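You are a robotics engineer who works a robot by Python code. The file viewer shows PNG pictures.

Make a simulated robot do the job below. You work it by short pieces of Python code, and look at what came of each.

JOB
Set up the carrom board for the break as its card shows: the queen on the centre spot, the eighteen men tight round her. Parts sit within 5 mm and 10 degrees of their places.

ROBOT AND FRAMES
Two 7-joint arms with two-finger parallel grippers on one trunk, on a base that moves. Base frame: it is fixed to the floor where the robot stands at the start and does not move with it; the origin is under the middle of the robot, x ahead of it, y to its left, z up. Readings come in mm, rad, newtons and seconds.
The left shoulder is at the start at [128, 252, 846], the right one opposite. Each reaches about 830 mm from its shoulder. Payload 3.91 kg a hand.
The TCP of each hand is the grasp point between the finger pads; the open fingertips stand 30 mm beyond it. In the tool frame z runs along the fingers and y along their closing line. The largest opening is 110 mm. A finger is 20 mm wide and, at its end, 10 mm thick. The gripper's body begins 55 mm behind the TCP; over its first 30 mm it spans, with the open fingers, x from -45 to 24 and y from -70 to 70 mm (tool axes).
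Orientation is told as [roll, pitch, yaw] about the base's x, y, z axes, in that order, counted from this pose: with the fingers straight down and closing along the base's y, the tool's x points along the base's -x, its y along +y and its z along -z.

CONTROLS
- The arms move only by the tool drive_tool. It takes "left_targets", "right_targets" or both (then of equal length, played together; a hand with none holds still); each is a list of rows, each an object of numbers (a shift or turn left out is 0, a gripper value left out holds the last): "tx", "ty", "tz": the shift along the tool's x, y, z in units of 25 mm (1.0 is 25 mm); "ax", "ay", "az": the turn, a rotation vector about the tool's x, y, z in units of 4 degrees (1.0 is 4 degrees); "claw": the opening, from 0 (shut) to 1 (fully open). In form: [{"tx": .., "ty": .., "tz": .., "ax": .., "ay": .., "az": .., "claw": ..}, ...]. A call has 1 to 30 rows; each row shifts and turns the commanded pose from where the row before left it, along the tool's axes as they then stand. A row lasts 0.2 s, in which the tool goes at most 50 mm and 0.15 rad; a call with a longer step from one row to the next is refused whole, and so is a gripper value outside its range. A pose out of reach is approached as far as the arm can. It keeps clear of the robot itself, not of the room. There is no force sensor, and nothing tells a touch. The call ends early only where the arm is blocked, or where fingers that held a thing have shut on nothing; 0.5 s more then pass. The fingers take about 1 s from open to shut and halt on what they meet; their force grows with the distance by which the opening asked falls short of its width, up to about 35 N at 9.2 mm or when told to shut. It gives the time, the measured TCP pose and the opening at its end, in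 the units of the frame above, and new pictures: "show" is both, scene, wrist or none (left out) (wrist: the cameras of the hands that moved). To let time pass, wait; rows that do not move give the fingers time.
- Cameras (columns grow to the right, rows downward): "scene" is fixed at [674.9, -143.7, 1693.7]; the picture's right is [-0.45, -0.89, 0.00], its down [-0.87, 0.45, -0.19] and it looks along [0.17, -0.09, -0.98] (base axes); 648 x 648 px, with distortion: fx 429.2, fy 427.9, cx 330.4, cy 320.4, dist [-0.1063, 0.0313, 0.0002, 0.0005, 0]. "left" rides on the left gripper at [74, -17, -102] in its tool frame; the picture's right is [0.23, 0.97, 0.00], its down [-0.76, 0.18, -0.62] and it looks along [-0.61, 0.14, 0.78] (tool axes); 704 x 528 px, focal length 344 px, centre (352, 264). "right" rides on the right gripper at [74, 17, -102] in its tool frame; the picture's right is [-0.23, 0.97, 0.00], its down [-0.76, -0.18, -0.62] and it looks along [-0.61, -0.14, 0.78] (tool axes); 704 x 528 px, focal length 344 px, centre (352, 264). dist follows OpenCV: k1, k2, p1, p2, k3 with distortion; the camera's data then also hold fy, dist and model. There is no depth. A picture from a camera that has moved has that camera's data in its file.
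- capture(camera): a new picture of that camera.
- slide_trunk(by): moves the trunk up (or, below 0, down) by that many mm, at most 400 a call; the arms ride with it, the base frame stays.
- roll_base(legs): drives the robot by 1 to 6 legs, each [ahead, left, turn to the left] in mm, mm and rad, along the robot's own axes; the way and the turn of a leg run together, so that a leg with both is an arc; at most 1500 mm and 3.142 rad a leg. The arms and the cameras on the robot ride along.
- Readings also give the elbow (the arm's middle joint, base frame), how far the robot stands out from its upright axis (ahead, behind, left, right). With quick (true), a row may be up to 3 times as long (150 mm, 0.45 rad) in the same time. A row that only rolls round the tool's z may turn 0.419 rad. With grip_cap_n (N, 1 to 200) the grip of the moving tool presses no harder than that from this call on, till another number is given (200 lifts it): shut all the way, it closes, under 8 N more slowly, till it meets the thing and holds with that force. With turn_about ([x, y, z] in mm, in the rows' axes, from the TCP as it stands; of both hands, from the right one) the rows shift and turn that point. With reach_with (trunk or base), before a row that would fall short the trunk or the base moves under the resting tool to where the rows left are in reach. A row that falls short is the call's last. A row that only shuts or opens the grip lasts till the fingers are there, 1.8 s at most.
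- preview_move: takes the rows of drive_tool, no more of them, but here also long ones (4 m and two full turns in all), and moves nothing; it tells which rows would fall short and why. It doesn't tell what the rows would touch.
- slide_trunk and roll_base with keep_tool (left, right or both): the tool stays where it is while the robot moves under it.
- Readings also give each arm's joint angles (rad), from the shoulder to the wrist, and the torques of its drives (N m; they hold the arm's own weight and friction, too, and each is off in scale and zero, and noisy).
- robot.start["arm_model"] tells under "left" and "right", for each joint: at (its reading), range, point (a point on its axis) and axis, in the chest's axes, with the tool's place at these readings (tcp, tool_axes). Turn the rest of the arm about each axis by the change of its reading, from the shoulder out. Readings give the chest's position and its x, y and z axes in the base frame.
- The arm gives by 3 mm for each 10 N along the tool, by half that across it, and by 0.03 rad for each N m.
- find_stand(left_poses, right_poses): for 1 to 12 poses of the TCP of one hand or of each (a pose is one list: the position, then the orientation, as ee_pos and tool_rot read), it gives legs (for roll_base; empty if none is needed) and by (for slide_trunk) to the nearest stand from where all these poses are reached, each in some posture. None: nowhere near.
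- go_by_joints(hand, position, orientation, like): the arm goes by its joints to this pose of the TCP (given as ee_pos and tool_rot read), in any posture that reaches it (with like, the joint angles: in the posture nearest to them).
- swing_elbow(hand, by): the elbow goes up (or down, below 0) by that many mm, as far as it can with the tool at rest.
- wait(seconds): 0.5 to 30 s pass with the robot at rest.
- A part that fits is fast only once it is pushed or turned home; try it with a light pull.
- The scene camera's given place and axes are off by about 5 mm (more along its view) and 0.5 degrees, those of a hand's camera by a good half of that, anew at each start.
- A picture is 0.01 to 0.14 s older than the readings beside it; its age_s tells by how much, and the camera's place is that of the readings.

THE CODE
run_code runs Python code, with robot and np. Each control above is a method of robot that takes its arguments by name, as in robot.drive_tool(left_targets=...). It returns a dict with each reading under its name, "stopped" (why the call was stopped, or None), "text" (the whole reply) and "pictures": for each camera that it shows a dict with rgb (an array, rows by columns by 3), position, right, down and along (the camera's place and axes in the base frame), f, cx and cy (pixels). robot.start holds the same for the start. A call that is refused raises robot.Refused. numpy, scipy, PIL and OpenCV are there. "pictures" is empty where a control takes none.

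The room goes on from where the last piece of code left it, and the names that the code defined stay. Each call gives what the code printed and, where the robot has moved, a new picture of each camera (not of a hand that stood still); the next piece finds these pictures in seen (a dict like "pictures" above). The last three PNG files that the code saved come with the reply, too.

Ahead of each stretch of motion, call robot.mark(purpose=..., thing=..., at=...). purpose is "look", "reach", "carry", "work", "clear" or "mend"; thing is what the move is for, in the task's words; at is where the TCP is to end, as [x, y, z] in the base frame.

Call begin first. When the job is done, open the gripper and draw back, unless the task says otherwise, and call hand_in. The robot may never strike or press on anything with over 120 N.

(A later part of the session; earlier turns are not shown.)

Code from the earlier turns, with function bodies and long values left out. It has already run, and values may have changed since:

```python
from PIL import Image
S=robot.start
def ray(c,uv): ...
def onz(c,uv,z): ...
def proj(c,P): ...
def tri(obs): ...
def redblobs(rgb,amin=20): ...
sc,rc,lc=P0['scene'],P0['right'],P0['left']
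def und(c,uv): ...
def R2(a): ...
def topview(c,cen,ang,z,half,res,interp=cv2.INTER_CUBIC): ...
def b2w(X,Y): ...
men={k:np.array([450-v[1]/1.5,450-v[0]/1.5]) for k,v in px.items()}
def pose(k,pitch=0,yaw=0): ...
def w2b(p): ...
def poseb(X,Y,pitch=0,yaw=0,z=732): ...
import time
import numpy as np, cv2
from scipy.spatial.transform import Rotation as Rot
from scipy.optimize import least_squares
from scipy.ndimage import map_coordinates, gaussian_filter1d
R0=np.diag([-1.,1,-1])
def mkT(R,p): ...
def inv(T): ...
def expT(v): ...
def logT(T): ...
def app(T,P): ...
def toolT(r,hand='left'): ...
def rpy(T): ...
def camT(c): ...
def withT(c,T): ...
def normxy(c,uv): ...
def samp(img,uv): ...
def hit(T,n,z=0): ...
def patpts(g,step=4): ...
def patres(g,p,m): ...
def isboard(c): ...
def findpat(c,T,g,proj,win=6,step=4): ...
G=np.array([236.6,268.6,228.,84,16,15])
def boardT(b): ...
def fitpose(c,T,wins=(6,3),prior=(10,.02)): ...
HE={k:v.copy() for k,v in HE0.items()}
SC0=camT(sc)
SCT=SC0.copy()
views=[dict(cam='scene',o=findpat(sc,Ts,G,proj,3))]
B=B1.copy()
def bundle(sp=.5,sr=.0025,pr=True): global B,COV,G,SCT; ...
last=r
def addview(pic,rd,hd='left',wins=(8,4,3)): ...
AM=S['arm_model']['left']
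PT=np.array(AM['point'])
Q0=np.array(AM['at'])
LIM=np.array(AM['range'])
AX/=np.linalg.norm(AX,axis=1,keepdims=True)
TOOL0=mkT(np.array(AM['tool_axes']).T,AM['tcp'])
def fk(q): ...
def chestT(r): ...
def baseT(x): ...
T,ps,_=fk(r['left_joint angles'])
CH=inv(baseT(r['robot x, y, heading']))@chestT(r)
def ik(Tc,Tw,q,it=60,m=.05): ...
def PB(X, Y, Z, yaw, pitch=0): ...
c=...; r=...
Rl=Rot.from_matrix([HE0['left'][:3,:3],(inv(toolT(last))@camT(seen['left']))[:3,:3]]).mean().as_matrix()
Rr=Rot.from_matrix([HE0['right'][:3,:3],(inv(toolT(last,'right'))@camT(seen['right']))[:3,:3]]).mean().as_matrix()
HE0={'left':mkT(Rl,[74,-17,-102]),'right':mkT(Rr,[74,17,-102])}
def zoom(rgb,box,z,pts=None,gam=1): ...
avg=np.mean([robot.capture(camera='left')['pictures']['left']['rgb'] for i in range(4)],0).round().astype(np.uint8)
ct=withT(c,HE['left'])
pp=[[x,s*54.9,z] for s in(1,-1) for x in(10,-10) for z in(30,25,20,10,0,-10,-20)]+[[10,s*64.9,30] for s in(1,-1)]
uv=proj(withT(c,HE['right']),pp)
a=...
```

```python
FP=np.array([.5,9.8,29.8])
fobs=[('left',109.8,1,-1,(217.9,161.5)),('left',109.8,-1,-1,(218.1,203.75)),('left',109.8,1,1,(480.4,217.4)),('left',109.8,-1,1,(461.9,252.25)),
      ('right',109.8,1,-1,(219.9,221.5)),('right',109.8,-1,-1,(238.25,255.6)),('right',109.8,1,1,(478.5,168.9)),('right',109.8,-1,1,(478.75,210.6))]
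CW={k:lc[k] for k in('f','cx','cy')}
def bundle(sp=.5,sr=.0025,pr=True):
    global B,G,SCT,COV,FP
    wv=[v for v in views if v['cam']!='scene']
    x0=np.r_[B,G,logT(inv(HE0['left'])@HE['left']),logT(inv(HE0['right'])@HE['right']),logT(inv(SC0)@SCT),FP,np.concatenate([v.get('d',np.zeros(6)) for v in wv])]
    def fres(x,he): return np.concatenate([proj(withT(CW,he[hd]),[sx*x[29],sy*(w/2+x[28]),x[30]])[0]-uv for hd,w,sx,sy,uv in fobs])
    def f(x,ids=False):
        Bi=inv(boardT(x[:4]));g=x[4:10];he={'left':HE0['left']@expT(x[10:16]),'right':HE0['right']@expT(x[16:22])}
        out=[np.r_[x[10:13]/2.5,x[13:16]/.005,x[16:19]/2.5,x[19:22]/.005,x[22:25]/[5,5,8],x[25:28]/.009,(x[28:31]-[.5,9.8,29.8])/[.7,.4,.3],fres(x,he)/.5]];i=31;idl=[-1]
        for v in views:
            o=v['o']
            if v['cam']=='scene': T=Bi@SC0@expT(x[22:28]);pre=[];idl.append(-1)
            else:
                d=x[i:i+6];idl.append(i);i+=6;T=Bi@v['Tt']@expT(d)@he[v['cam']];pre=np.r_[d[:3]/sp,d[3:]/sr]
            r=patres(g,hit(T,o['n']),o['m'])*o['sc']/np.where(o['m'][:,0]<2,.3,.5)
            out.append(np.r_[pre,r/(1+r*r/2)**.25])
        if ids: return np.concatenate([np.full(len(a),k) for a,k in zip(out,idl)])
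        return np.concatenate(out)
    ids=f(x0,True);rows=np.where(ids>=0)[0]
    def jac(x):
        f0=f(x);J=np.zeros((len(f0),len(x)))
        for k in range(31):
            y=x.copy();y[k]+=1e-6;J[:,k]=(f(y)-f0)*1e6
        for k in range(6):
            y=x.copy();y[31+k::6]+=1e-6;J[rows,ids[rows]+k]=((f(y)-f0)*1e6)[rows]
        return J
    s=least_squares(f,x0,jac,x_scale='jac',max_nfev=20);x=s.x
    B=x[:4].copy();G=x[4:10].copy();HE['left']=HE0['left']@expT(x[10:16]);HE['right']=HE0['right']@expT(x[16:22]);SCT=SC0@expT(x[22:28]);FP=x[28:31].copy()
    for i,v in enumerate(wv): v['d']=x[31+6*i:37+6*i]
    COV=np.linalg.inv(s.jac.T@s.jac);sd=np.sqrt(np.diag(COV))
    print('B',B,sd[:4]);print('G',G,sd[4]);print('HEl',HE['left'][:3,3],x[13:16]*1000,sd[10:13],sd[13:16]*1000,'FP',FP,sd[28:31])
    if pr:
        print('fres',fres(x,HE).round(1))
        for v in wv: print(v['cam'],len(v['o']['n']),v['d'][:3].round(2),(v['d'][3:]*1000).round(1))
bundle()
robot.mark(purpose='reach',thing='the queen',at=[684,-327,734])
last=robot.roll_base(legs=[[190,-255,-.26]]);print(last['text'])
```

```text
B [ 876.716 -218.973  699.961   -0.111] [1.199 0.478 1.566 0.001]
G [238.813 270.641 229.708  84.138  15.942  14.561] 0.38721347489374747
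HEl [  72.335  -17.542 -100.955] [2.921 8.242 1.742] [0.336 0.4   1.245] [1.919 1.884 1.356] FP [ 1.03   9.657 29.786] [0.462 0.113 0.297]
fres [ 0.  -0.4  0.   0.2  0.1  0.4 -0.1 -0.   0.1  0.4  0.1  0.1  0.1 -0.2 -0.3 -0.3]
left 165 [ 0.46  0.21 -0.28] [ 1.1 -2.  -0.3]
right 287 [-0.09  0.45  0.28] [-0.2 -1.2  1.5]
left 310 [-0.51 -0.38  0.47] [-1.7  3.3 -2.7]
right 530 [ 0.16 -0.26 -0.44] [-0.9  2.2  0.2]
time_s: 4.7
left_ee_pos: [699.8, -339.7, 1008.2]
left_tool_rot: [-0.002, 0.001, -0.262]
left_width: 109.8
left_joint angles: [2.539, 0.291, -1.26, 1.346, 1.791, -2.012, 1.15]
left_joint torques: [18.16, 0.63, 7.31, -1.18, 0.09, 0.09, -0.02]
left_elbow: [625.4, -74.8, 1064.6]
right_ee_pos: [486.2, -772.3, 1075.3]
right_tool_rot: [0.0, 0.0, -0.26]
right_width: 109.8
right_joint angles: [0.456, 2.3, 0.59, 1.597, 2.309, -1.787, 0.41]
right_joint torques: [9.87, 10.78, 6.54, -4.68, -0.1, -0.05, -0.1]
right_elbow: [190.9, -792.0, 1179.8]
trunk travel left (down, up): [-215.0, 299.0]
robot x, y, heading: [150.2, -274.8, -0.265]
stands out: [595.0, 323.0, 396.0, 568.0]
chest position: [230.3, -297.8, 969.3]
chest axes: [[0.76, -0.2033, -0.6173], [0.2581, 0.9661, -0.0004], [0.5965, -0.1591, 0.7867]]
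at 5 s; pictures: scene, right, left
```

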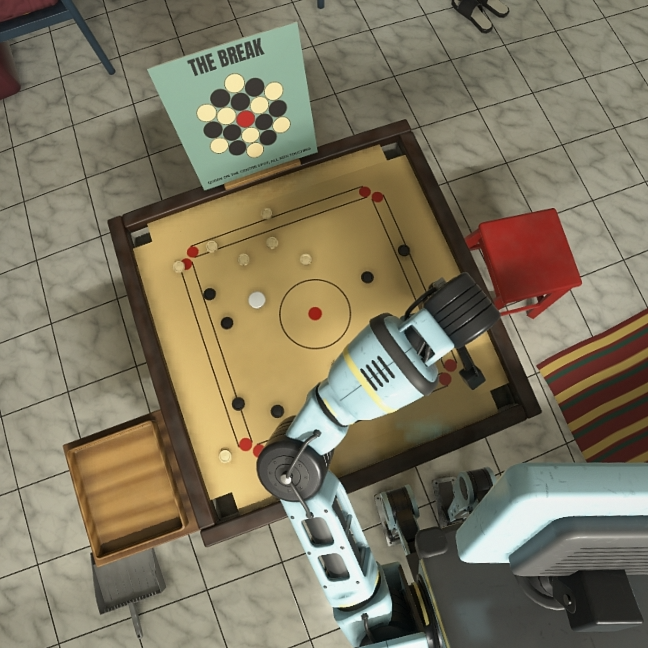

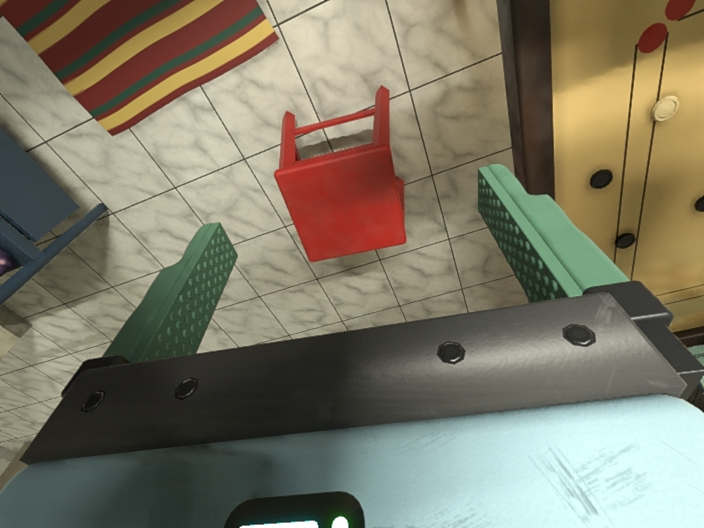

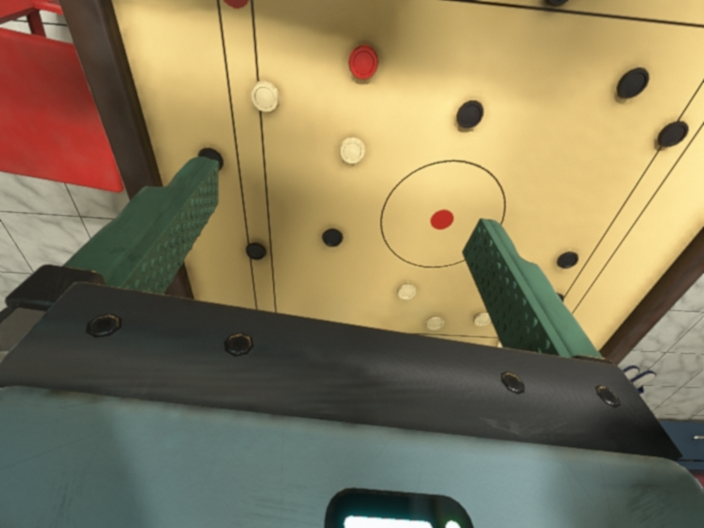

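```python
addview(seen['left'],last);addview(seen['right'],last,'right');bundle()
C0=B[:2].copy();psi=B[3]
Tc=chestT(last);print('shoulder_b',w2b(app(Tc,PT[1])))
for e in [.04,.2,.3,.4,.5,.6,.7,.8,1,2.3,2.4,2.51]:
    q=np.array(last['left_joint angles']);q[3]=e;ps=fk(q)[1];print(e,round(np.linalg.norm(ps[5]-ps[1])),end='; ')
# men from the scene picture
def scenemen(pic,men,z=4):
    cc=withT(pic,inv(boardT(B))@SCT);img=pic['rgb'].astype(float);out={}
    for k,p in men.items():
        p=np.array(p,float)
        for it in range(3):
            g=np.stack(np.meshgrid(np.arange(-21,21.1,.7),np.arange(-21,21.1,.7)),-1).reshape(-1,2)*(1.3 if k=='S' else 1);rr=np.hypot(*g.T)/(1.3 if k=='S' else 1)
            a=samp(img,proj(cc,np.c_[p+g,np.full(len(g),z)]))
            y=a[:,2] if k[0] in 'wS' else -a[:,1]
            lo=np.median(y[rr>19]);hi=np.median(y[rr<12]);m=(y>lo+.5*(hi-lo))&(rr<18)
            p=p+g[m].mean(0)
        out[k]=p
    return out
men=scenemen(sc,men);men0={k:v.copy() for k,v in men.items()};print(men)
Image.fromarray(zoom(seen['left']['rgb'],(230,30,510,180),5)).save('z.png')
```

```text
view left 561 0.038
view right 191 0.034
B [ 876.388 -218.629  699.842   -0.111] [0.938 0.344 1.371 0.001]
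G [238.715 270.537 229.633  84.112  15.796  14.6  ] 0.271714206832777
HEl [  72.492  -17.9   -101.376] [2.958 9.949 2.164] [0.272 0.353 1.215] [1.501 1.483 1.202] FP [ 1.161  9.676 29.794] [0.45  0.111 0.297]
fres [ 0.3 -0.4  0.2  0.2 -0.   0.3 -0.2 -0.1 -0.1  0.4 -0.1  0.2  0.1 -0.2 -0.2 -0.3]
left 165 [ 0.59  0.3  -0.11] [ 2.  -1.8 -0.2]
right 287 [-0.14  0.7   0.48] [-0.4 -0.9  0.8]
left 310 [-0.47 -0.37  0.71] [-0.9  3.4 -2.5]
right 530 [ 0.11 -0.02 -0.11] [-1.   2.3 -0.5]
left 561 [-0.07 -0.63 -0.9 ] [-1.7 -0.2 -0.4]
right 191 [-0.16  0.07 -0.04] [-0.6 -0.5  1.6]
shoulder_b [-580.095   96.657]
0.04 641; 0.2 643; 0.3 642; 0.4 639; 0.5 635; 0.6 629; 0.7 622; 0.8 613; 1 591; 2.3 317; 2.4 289; 2.51 257; {'w1': array([283.401,  23.968]), 'w2': array([247.882, 179.773]), 'w3': array([227.759, 273.24 ]), 'w4': array([203.718,  36.741]), 'w5': array([187.247, 116.559]), 'w6': array([133.963, -26.254]), 'w7': array([ -87.877, -132.751]), 'w8': array([-139.817, -231.331]), 'w9': array([-239.315,  306.062]), 'b1': array([134.089, 222.465]), 'b2': array([ 51.616, 203.95 ]), 'b3': array([  39.088, -149.522]), 'b4': array([  71.513, -260.189]), 'b5': array([ -62.784, -302.026]), 'b6': array([-139.466,   -3.327]), 'b7': array([-137.351,  238.655]), 'b8': array([-184.775,  160.518]), 'b9': array([-256.038,   47.446]), 'Q': array([-179.591, -127.926]), 'S': array([ 79.08 , 118.877])}
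at 5 s; pictures: z.png
```

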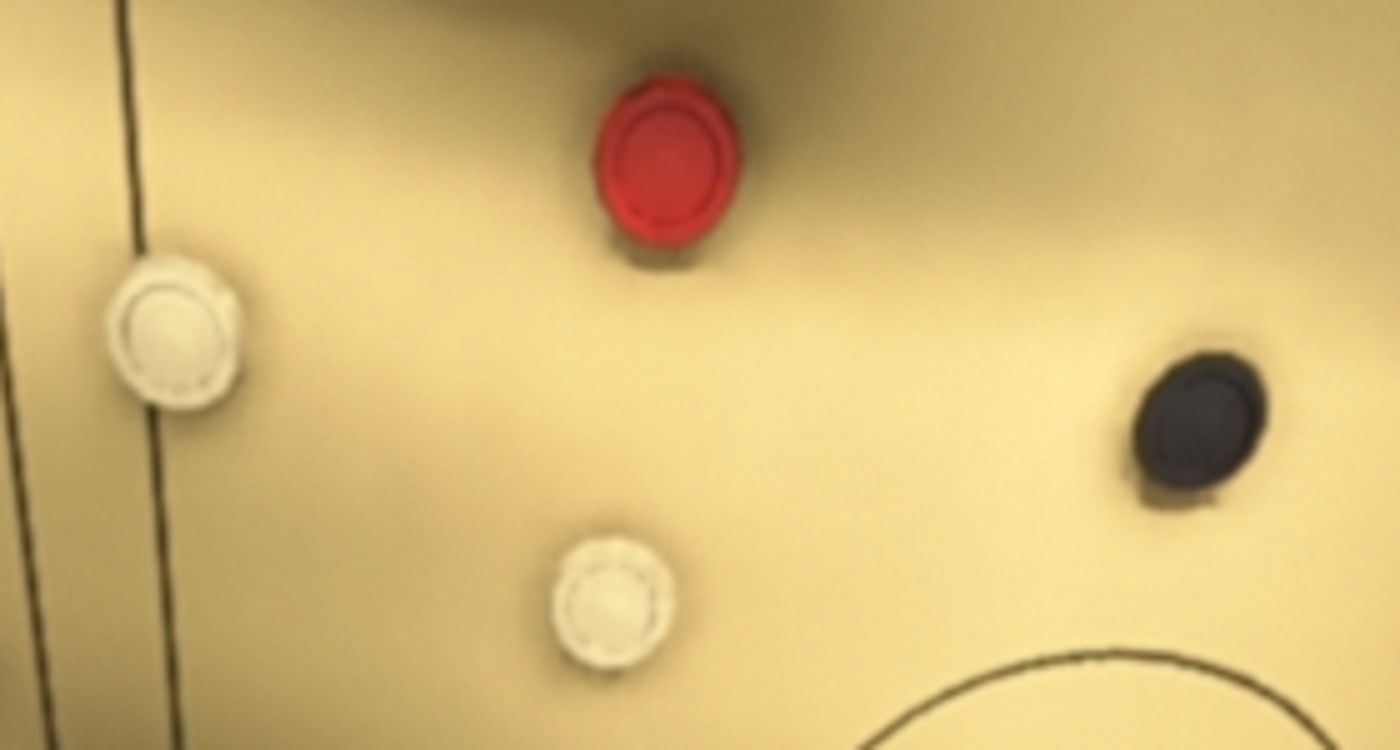

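```python
from scipy.interpolate import CubicSpline
def tip(T): return T[:3,3]+30*T[:3,2]
def ypr(T): return np.degrees(Rot.from_matrix(T[:3,:3]@R0).as_euler('xyz'))
def vec(T): return np.r_[tip(T),ypr(T)]
def unvec(v):
    R=Rot.from_euler('xyz',v[3:6],degrees=True).as_matrix()@R0;return mkT(R,v[:3]-30*R[:,2])
def rows_from(T,poses,claws=None):
    rows=[]
    for i,P in enumerate(poses):
        d=logT(inv(T)@P);T=P;a=np.degrees(d[3:])/4
        row=dict(tx=d[0]/25,ty=d[1]/25,tz=d[2]/25,ax=a[0],ay=a[1],az=a[2])
        if claws is not None and claws[i] is not None: row['claw']=claws[i]/110
        rows.append({k:float(v) for k,v in row.items()})
    return rows
def timed(V,vmax=44,wmax=7.8,nmin=2,ramp=2):
    """V: dense path of vecs -> poses with eased speed"""
    Ts=[unvec(v) for v in V]
    ds=[max(np.linalg.norm(d[:3])/vmax,np.degrees(np.linalg.norm(d[3:]))/wmax)+1e-9 for d in(logT(inv(a)@b) for a,b in zip(Ts,Ts[1:]))]
    s=np.r_[0,np.cumsum(ds)];n=nmin
    while True:
        k=np.arange(n);w=np.minimum(1,np.minimum((k+.8)/(ramp+.5),(n-1-k+.6)/(ramp+.5)))
        if w.sum()>=s[-1]: break
        n+=1
    u=np.cumsum(w)/w.sum()*s[-1]
    return [unvec(np.array([np.interp(x,s,V[:,j]) for j in range(6)])) for x in u]
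def line(a,b,**kw): return timed(np.linspace(a,b,20),**kw)
def readpose(r=None): return inv(boardT(B))@toolT(r or last)
LOG=[]
def drive(T,poses,claws=None,show='wrist',**kw):
    global last,CMD
    rows=rows_from(T,poses,claws)
    last=robot.drive_tool(left_targets=rows,show=show,**kw) if show else robot.drive_tool(left_targets=rows,**kw)
    CMD=poses[-1];LOG.append((CMD,last))
    print(f"t {last['time_s']} n {len(rows)} aim",vec(CMD).round(1),'read',vec(readpose()).round(1),'w',last['left_width'],'q',np.round(last['left_joint angles'],2),'elb z',last['left_elbow'][2],'chest z',last['chest position'][2])
    if last['stopped']: print(last['text']);raise RuntimeError(last['stopped'])
    return last
cur=readpose();print(vec(cur))
goal=np.r_[men['Q'],25,0,0,0]
ps=line(vec(cur),goal);cl=list(np.linspace(110,52,len(ps)-2))+[52,52]
print(robot.preview_move(left_targets=rows_from(cur,ps,cl))['text'])
def mark(purpose,thing,v): robot.mark(purpose=purpose,thing=thing,at=[round(float(x),1) for x in (boardT(B)@unvec(np.array(v,float)))[:3,3]])
mark('reach','the queen',np.r_[men['Q'],2,0,0,0])
drive(cur,ps,cl);print(last['text'])
Image.fromarray(zoom(last['pictures']['left']['rgb'],(230,100,470,300),6)).save('z.png')
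```

```text
[-162.154 -139.913  278.358   -0.115    0.057   -8.662]
every row is in reach
t 6.7 n 8 aim [-179.6 -127.9   25.     0.     0.     0. ] read [-179.8 -128.9   27.8   -0.1    0.1   -0.2] w 52.1 q [ 2.24  0.47 -1.6   1.74  1.57 -1.54  1.42] elb z 958.1 chest z 968.7
time_s: 6.7
left_ee_pos: [683.5, -326.8, 757.6]
left_tool_rot: [-0.001, 0.002, -0.114]
left_width: 52.1
left_joint angles: [2.239, 0.468, -1.602, 1.74, 1.571, -1.538, 1.419]
left_joint torques: [18.16, 0.19, 8.38, -0.6, 0.09, 0.05, -0.03]
left_elbow: [642.1, -20.3, 958.1]
right_ee_pos: [485.4, -772.5, 1075.8]
right_tool_rot: [0.0, 0.0, -0.26]
right_width: 109.8
right_joint angles: [0.454, 2.299, 0.588, 1.599, 2.309, -1.785, 0.41]
right_joint torques: [9.68, 9.98, 6.68, -4.58, 0.0, -0.08, -0.04]
right_elbow: [189.6, -796.7, 1178.2]
left joints allow a turn about the tool's z of: [4.363, -1.571]
trunk travel left (down, up): [-215.0, 299.0]
robot x, y, heading: [150.3, -275.1, -0.265]
stands out: [574.0, 323.0, 437.0, 568.0]
chest position: [231.8, -299.2, 968.7]
chest axes: [[0.7605, -0.2033, -0.6167], [0.2583, 0.9661, 0.0], [0.5958, -0.1593, 0.7872]]
at 7 s; pictures: scene, left, z.png
```

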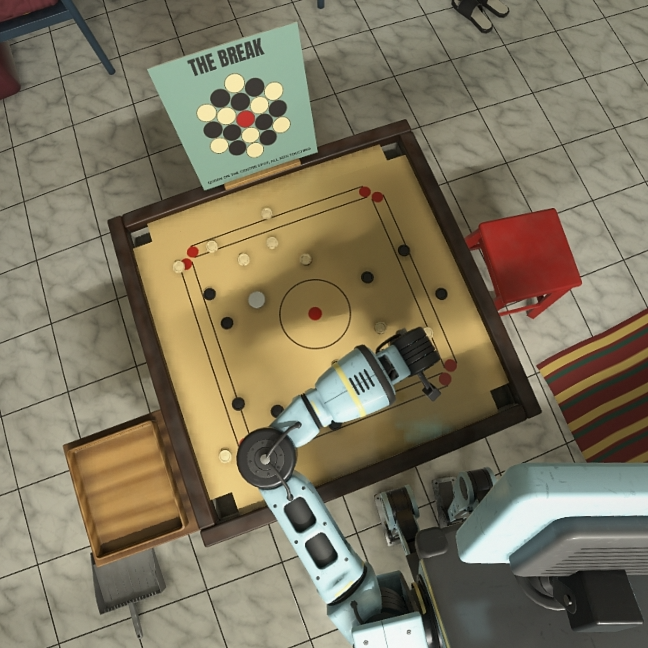

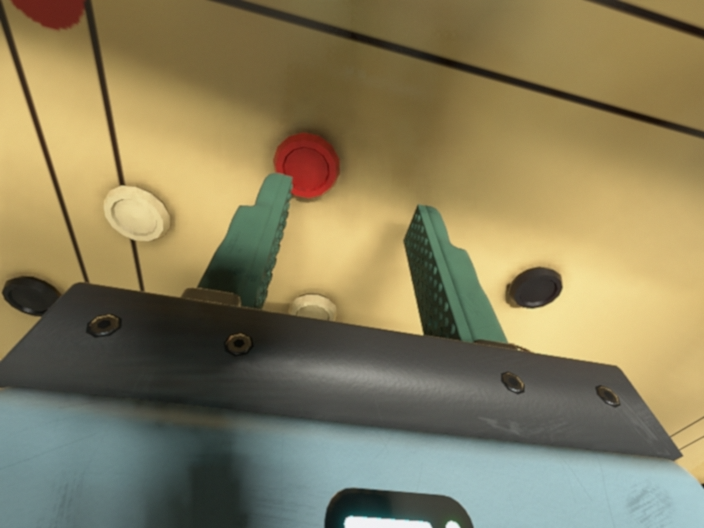

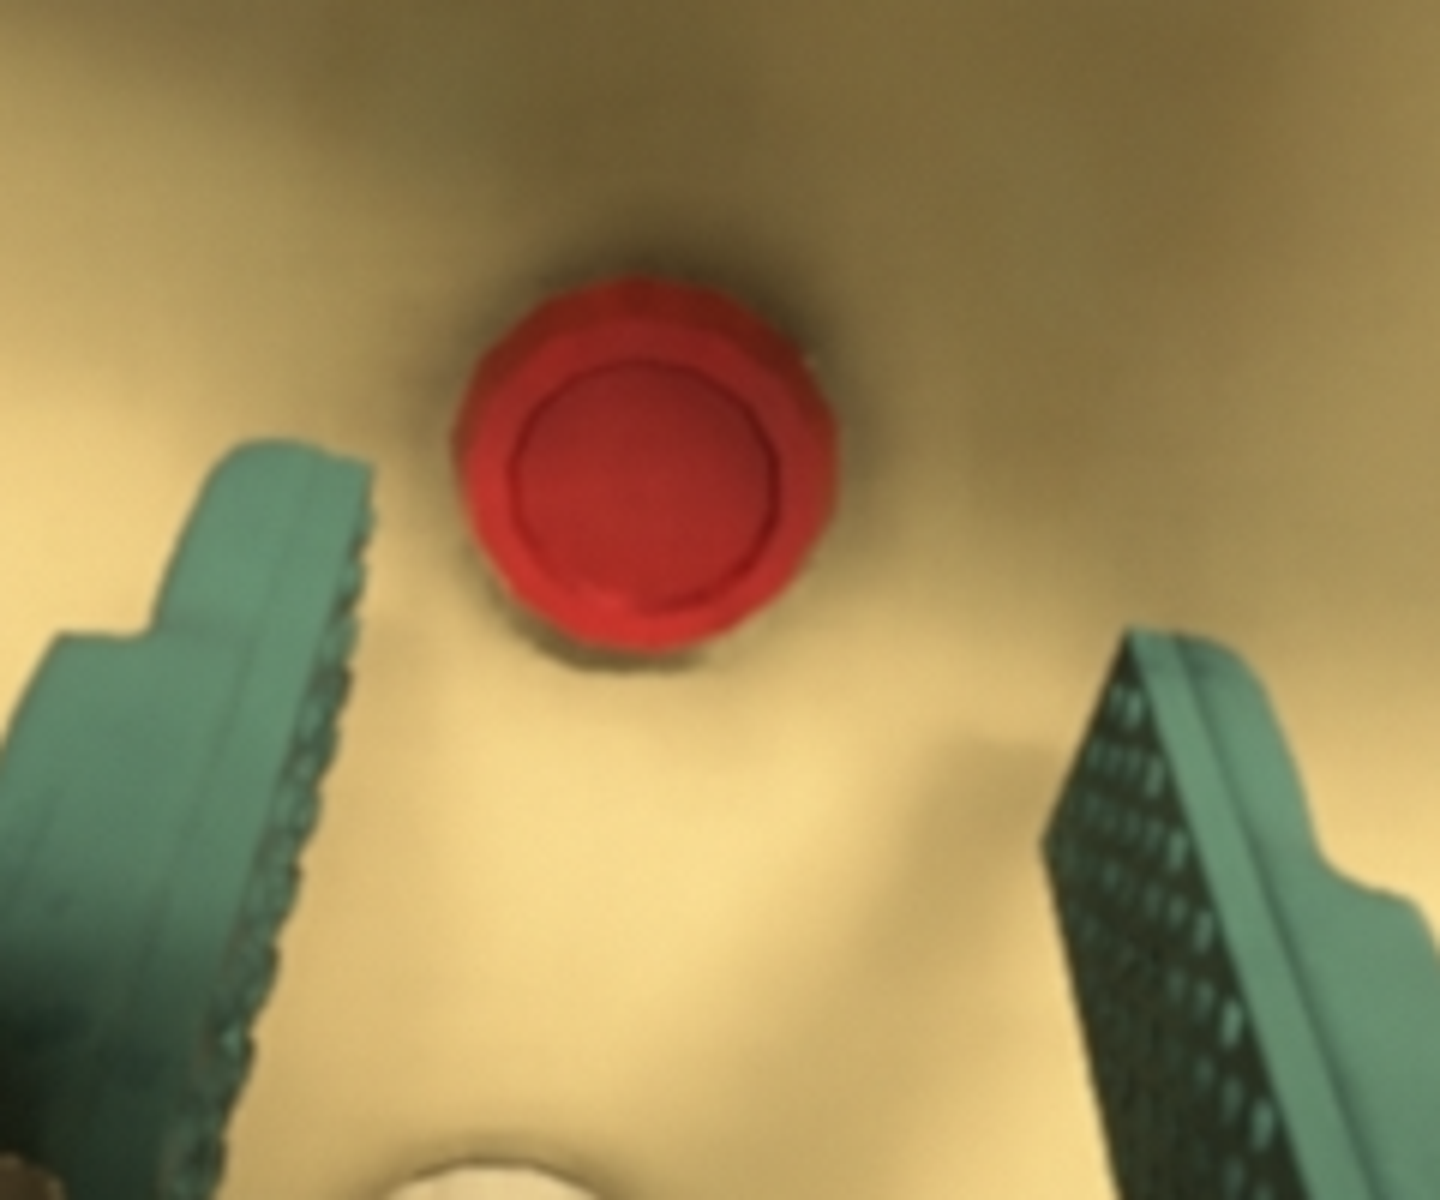

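```python
c1=last['pictures']['left'];c2=seen['left'];c3=robot.capture(camera='left')['pictures']['left']
for c in(c1,c2,c3):
    print(c['age_s'],c['position'],vec(inv(boardT(B))@camT(c)@inv(HE0['left'])),[(a,b) for a,b in redblobs(c['rgb'])], c['rgb'].shape)
cc=withT(c3,readpose()@HE['left'])
print(proj(cc,[[*men[k],5] for k in('Q','w7','w8','b6','b5')]))
M=patpts(G);P=np.c_[M[:,:2],np.zeros(len(M))];P=P[(P-cc['position'])@cc['along']>30];uv=proj(cc,P)
Image.fromarray(np.vstack([zoom(c['rgb'],(0,0,704,350),2,[((0,0,255),uv)]) for c in(c1,c3)])).save('z.png')
```

```text
0.133 [ 608.2 -335.3  860.4] [-180.04  -128.854   28.304   -0.01     0.195   -0.167] [(array([52.  , 11.06]), np.int32(1441))] (528, 704, 3)
0.113 [ 608.2 -335.3  860.4] [-180.028 -128.904   28.304   -0.017    0.193   -0.194] [(array([51.72, 11.26]), np.int32(1468))] (528, 704, 3)
0.113 [ 608.4 -335.3  860.3] [-179.888 -128.881   28.171   -0.019    0.218   -0.191] [(array([51.89, 11.19]), np.int32(1473))] (528, 704, 3)
[[353.098 188.177]
 [312.988 314.254]
 [138.75  215.775]
 [536.767 289.872]
 [ 34.83  299.26 ]]
at 7 s; pictures: z.png
```

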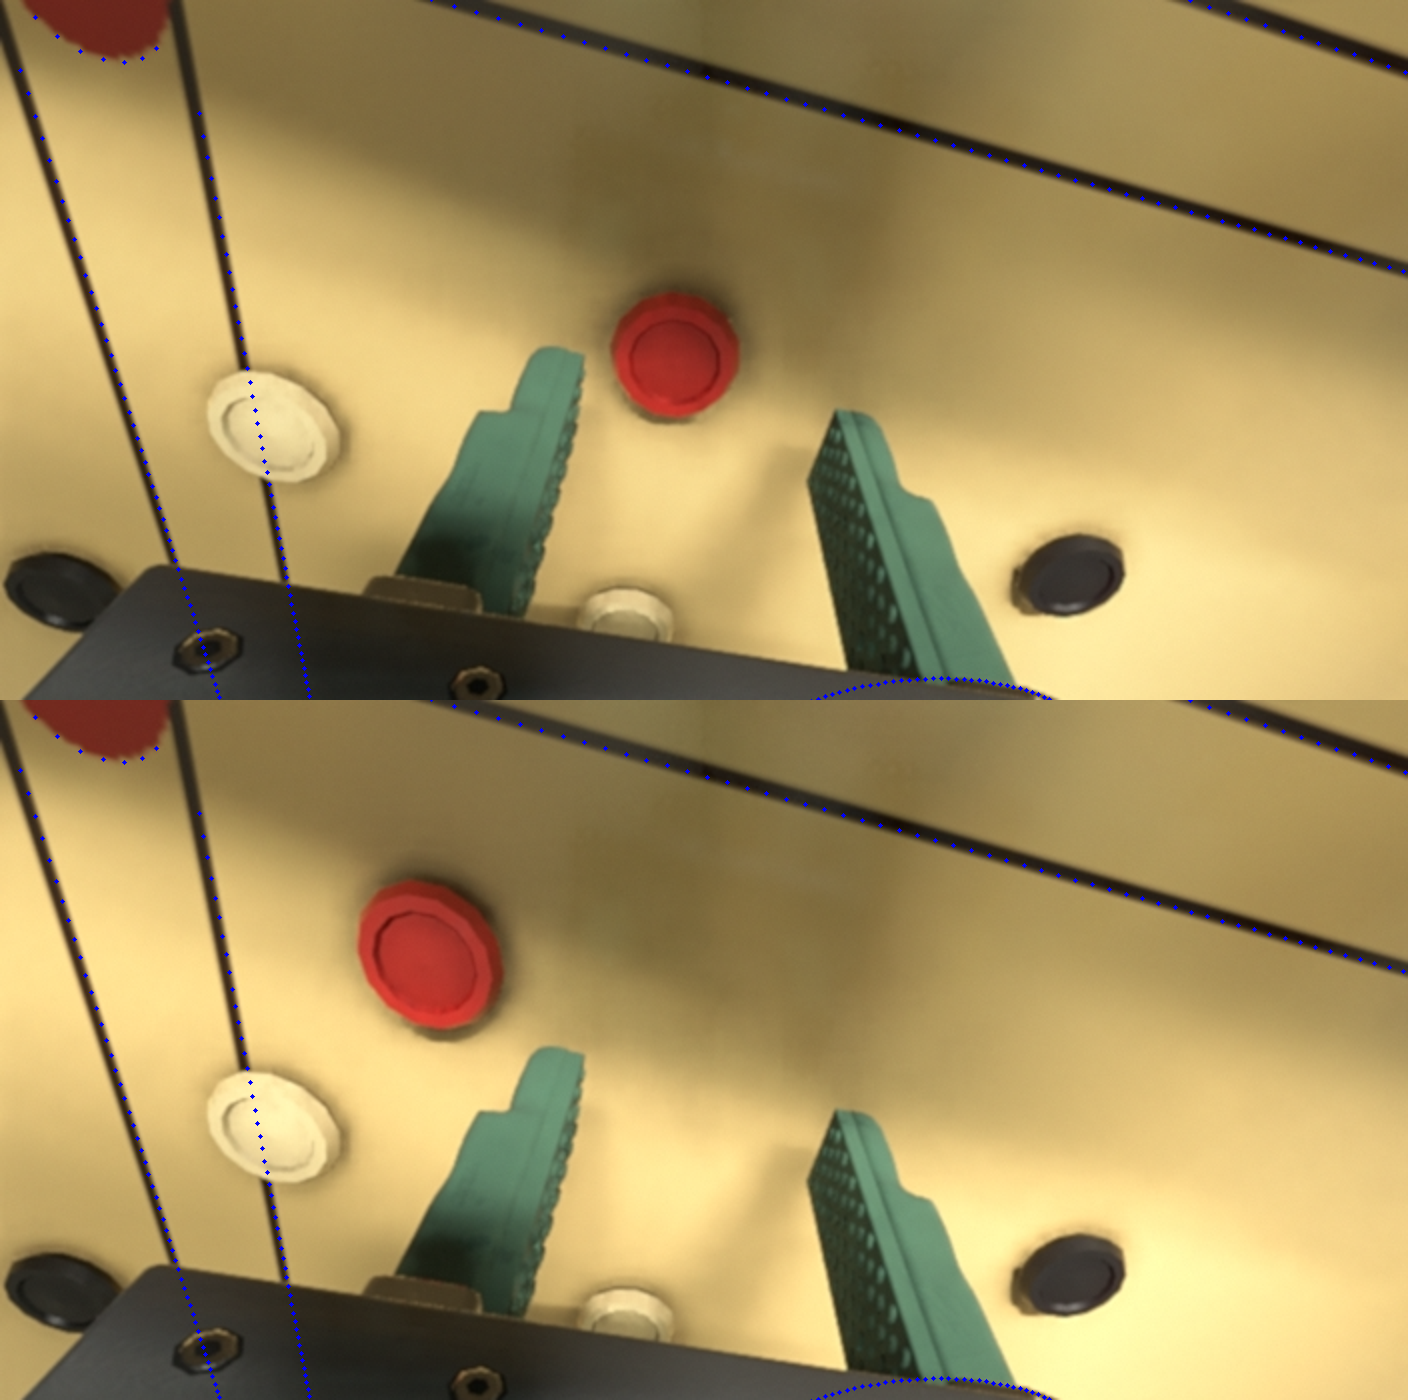

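```python
def redq(c):
    f=c['rgb'].astype(float);m=((f[...,0]>1.9*f[...,1])&(f[...,0]>90)).astype(np.uint8)
    n,l,st,ce=cv2.connectedComponentsWithStats(m);return [(np.round(ce[i],1),st[i,4]) for i in range(1,n) if st[i,4]>2000]
for i in range(4):
    c3=robot.capture(camera='left')['pictures']['left'];print(redq(c3),vec(inv(boardT(B))@camT(c3)@inv(HE0['left'])));time.sleep(.4)
s=robot.capture(camera='scene')['pictures']['scene']
def stop_(s,half=400,res=1.5): return topview(withT(s,inv(boardT(B))@SCT),np.zeros(2),0,4,half,res)
Image.fromarray(stop_(s)).save('top.png');Image.fromarray(zoom(c3['rgb'],(90,70,470,290),4)).save('z.png')
```

```text
[(array([214.2, 127. ]), np.int32(4032))] [-179.888 -128.881   28.171   -0.019    0.218   -0.191]
[(array([214.2, 126.9]), np.int32(4038))] [-179.888 -128.881   28.171   -0.019    0.218   -0.191]
[(array([214.2, 126.9]), np.int32(4043))] [-179.888 -128.881   28.171   -0.019    0.218   -0.191]
[(array([214.2, 127. ]), np.int32(4037))] [-179.888 -128.881   28.171   -0.019    0.218   -0.191]
at 7 s; pictures: top.png, z.png
```

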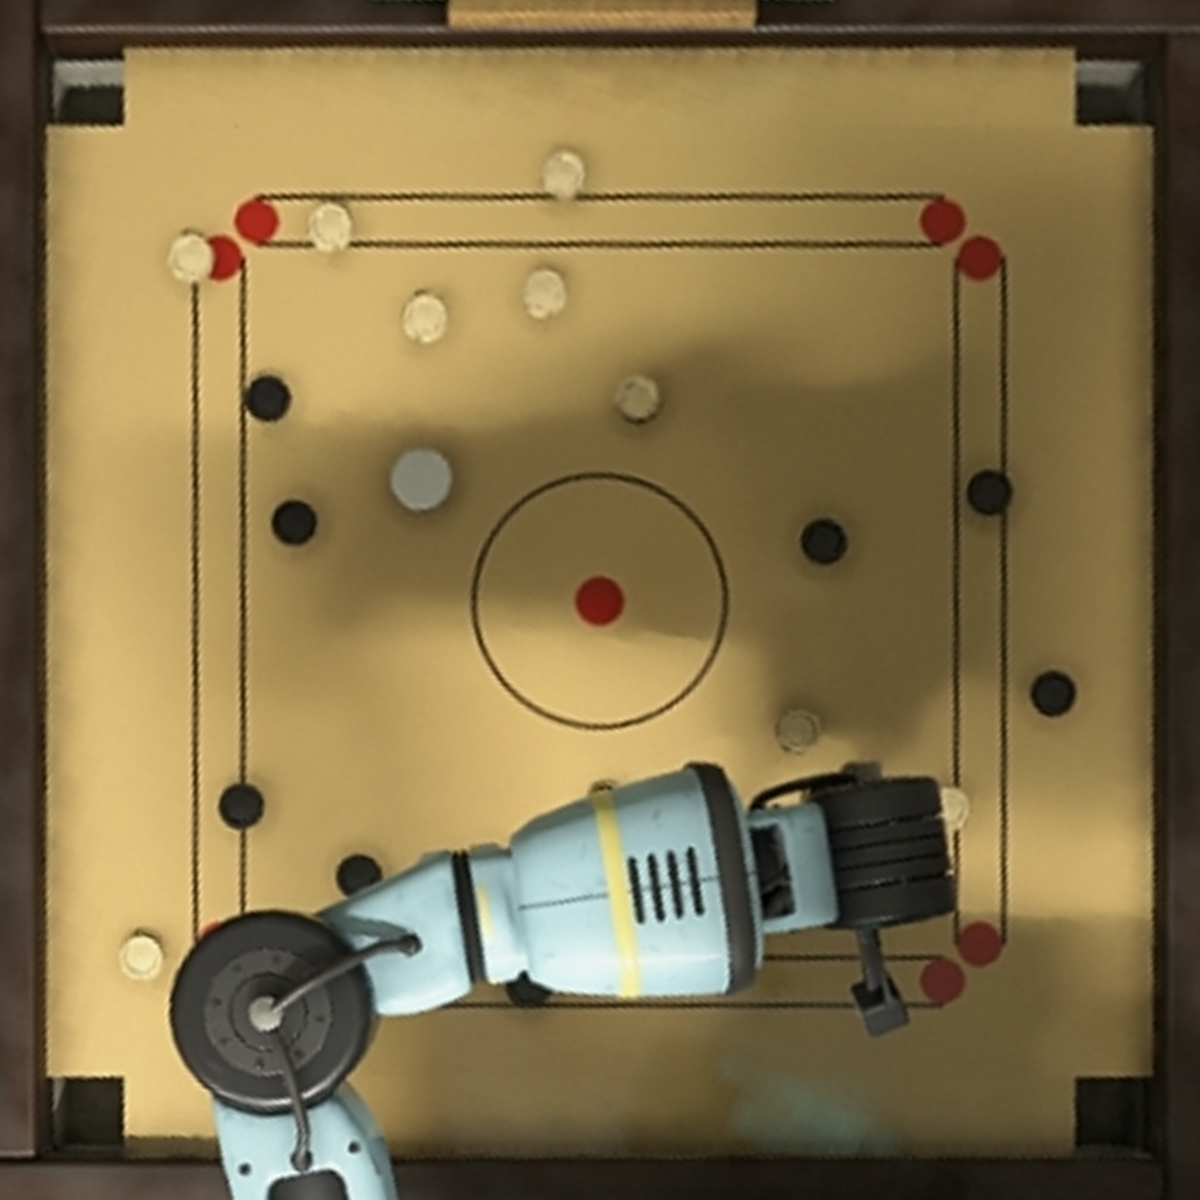

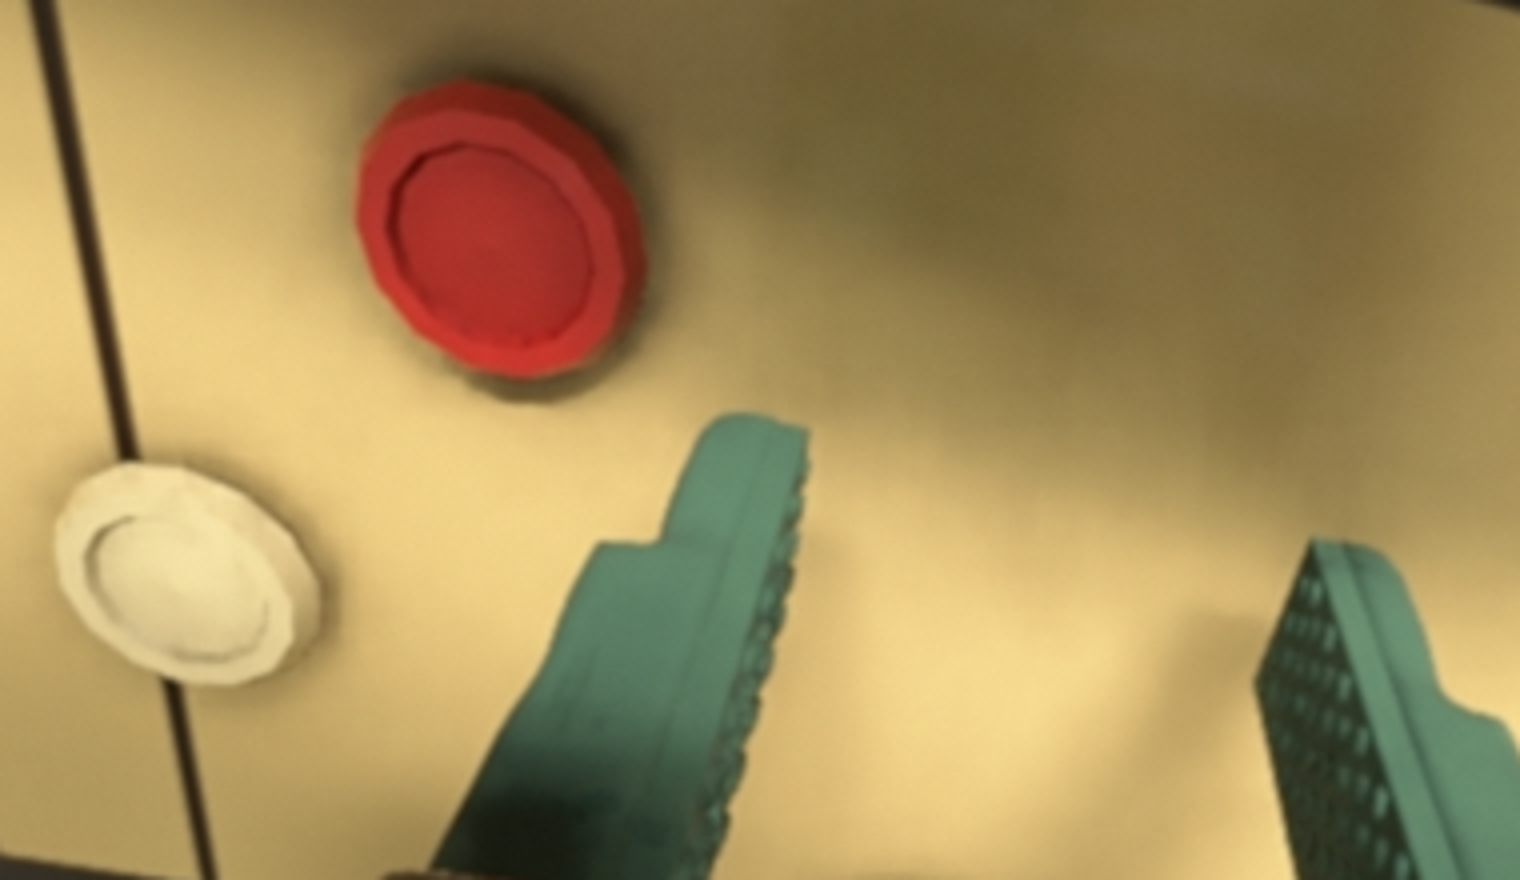

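```python
fobs+=[('left',52.1,1,-1,(292.1,177.5)),('left',52.1,1,1,(417.8,204.7)),('left',52.1,-1,1,(403.4,241.3))]
addview(c3,last);bundle()
RM,HM=15.,8.
def handmask(rgb):
    f=cv2.GaussianBlur(rgb.astype('f4'),(0,0),.8);m=((f[...,1]>1.03*f[...,0])&(f[...,1]>f[...,2]+4)).astype(np.uint8)
    m=cv2.morphologyEx(m,cv2.MORPH_OPEN,np.ones((3,3)));m=cv2.morphologyEx(m,cv2.MORPH_CLOSE,np.ones((7,7)))
    cv2.fillPoly(m,[np.array([[0,355],[75,280],[615,362],[704,470],[704,528],[0,528]])],1)
    return cv2.dilate(m,cv2.getStructuringElement(cv2.MORPH_ELLIPSE,(7,7)))
def sil(T,n,p,z0,h):
    a=hit(T,n,z0)-p;b=hit(T,n,z0+h)-p;d=b-a;t=np.clip(-(a*d).sum(1)/(d*d).sum(1),0,1)
    return np.linalg.norm(a+t[:,None]*d,axis=1)
def fitman(c,T,p,kind,z0=0,others=(),wins=(7,4,2.5),free=False,mask=None):
    cc=withT(c,T);img=c['rgb'].astype(float);mask=handmask(c['rgb']) if mask is None else mask
    p=np.array(p,float);r,h=RM,HM;th=np.arange(96)*np.pi/48;N=np.c_[np.cos(th),np.sin(th)]
    for w in wins:
        q=p+r*N;near=((T[:2,3]-q)*N).sum(1)>0;P=np.c_[q,z0+np.where(near,0,h)]
        uv=proj(cc,P);t=proj(cc,P+.1*np.c_[-N[:,1],N[:,0],0*th])-uv;t/=np.linalg.norm(t,axis=1,keepdims=True);n=np.c_[-t[:,1],t[:,0]]
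        n*=np.sign(((uv-uv.mean(0))*n).sum(1))[:,None]
        ok=(uv[:,0]>8)&(uv[:,0]<696)&(uv[:,1]>8)&(uv[:,1]<500)
        for o,oz in others:
            if np.linalg.norm(o-T[:2,3])<np.linalg.norm(p-T[:2,3]) or oz>z0+2: ok&=sil(T,normxy(c,uv),o,oz,HM)>RM+1.2
        ss=np.arange(-w-3,w+3.01,.25);A=samp(img,uv[:,None]+n[:,None]*ss[None,:,None]);D=gaussian_filter1d(A,3,axis=1,order=1)*4
        g={'w':-D[...,2],'b':D[...,0],'Q':np.maximum(D[...,1],-D[...,0])}[kind];inw=np.where(abs(ss)<=w)[0];E=[]
        for i in np.where(ok)[0]:
            j=inw[np.argmax(g[i,inw])]
            if g[i,j]<4 or j in(inw[0],inw[-1]): continue
            y=np.clip(g[i,j-7:j+8]-.5*g[i,j],0,None);s=(y*ss[j-7:j+8]).sum()/y.sum();e=uv[i]+s*n[i]
            if not mask[min(527,max(0,int(e[1]))),min(703,max(0,int(e[0])))]: E.append(e)
        if len(E)<10: return None
        E=np.array(E);nn=normxy(c,E)
        f=lambda x:np.r_[(sil(T,nn,x[:2],z0,x[3])-x[2])/.2,(x[2]-RM)/(1 if free else .05),(x[3]-HM)/(3 if free else .01)]
        s=least_squares(f,[*p,r,h],loss='cauchy' if w<5 else 'soft_l1');p=s.x[:2];r,h=s.x[2:]
        if not free: r,h=np.clip(r,RM-.3,RM+.3),HM
    return dict(p=p,r=s.x[2],h=s.x[3],E=E,n=int((abs(s.fun[:-2])<2).sum()),med=np.median(abs(s.fun[:-2]))*.2)
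T=readpose()@expT(views[-1]['d'])@HE['left']
men['Q']=hit(T,normxy(c3,[[214.7,127.5]]),4)[0];EE=[]
for k in('Q','w8','b6'):
    o=fitman(c3,T,men[k],k[0],free=True);print(k,men[k],{a:b for a,b in o.items() if a!='E'});EE+=list(o['E'])
Image.fromarray(zoom(c3['rgb'],(90,70,580,320),3,[((0,0,255),EE)])).save('z.png')
print(vec(readpose()@expT(views[-1]['d'])))
```

```text
view left 127 0.039
B [ 876.495 -218.751  699.27    -0.111] [0.598 0.31  0.842 0.001]
G [238.659 270.464 229.523  84.091  15.792  14.644] 0.2166829514113838
HEl [  72.119  -17.721 -100.557] [3.072 9.644 1.878] [0.22  0.298 0.735] [1.293 1.276 1.079] FP [ 0.813  9.62  29.77 ] [0.223 0.083 0.296]
fres [ 0.2 -0.2  0.1  0.4 -0.1  0.6 -0.2  0.1 -0.1  0.5 -0.   0.3  0.  -0.2 -0.3 -0.3 -0.1 -0.2  0.3 -0.2  0.1 -0.5]
left 165 [ 0.65  0.13 -0.17] [ 1.9 -1.8  0.2]
right 287 [0.02 0.73 0.44] [-0.4 -0.9  0.9]
left 310 [-0.42 -0.53  0.68] [-1.   3.4 -2.2]
right 530 [ 0.27  0.02 -0.12] [-1.   2.3 -0.4]
left 561 [ 0.12 -0.79 -1.05] [-2.1 -0.2 -0.2]
right 191 [-0.11  0.12 -0.05] [-0.7 -0.2  1.5]
left 127 [-0.66  0.38  0.29] [ 0.5 -0.3 -0.3]
Q [-192.647 -192.638] {'p': array([-190.691, -193.162]), 'r': np.float64(15.464265598931155), 'h': np.float64(2.2853552734805347), 'n': 83, 'med': np.float64(0.14918000539093423)}
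w8 [-139.817 -231.331] {'p': array([-137.649, -232.746]), 'r': np.float64(14.637216324416192), 'h': np.float64(5.091232479749037), 'n': 73, 'med': np.float64(0.1623793709032766)}
b6 [-139.466   -3.327] {'p': array([-136.26 ,   -2.075]), 'r': np.float64(16.622574546296914), 'h': np.float64(2.880498286665931), 'n': 57, 'med': np.float64(0.29441321505862383)}
[-179.24  -128.413   28.041   -0.085    0.096   -0.158]
at 7 s; pictures: z.png
```

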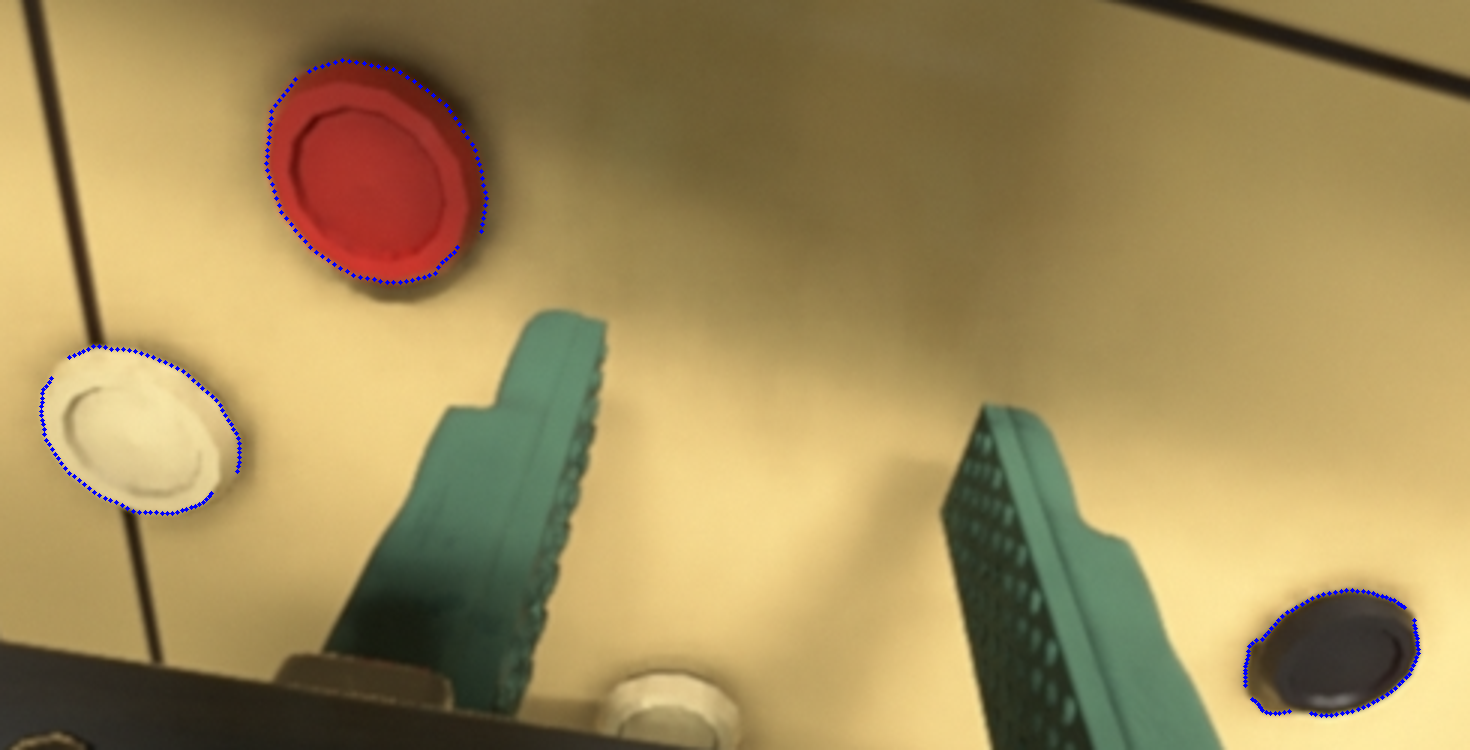

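```python
av=np.mean([robot.capture(camera='left')['pictures']['left']['rgb'] for i in range(6)],0)
def enh(a,box,z,ch,lo,hi):
    g=np.clip((a[box[1]:box[3],box[0]:box[2],ch]-lo)/(hi-lo),0,1).astype('f4')
    return (np.clip(cv2.resize(g,None,fx=z,fy=z,interpolation=cv2.INTER_CUBIC),0,1)*255).astype(np.uint8)
a=np.vstack([np.hstack([enh(av,(170,82,260,172),8,0,60,210),enh(av,(92,168,182,258),8,2,90,190)]),np.hstack([enh(av,(492,243,582,333),8,0,15,100),enh(c1['rgb'].astype(float),(292,132,382,222),8,0,60,210)])])
Image.fromarray(a).save('z.png')
```

```text
at 7 s; pictures: z.png
```

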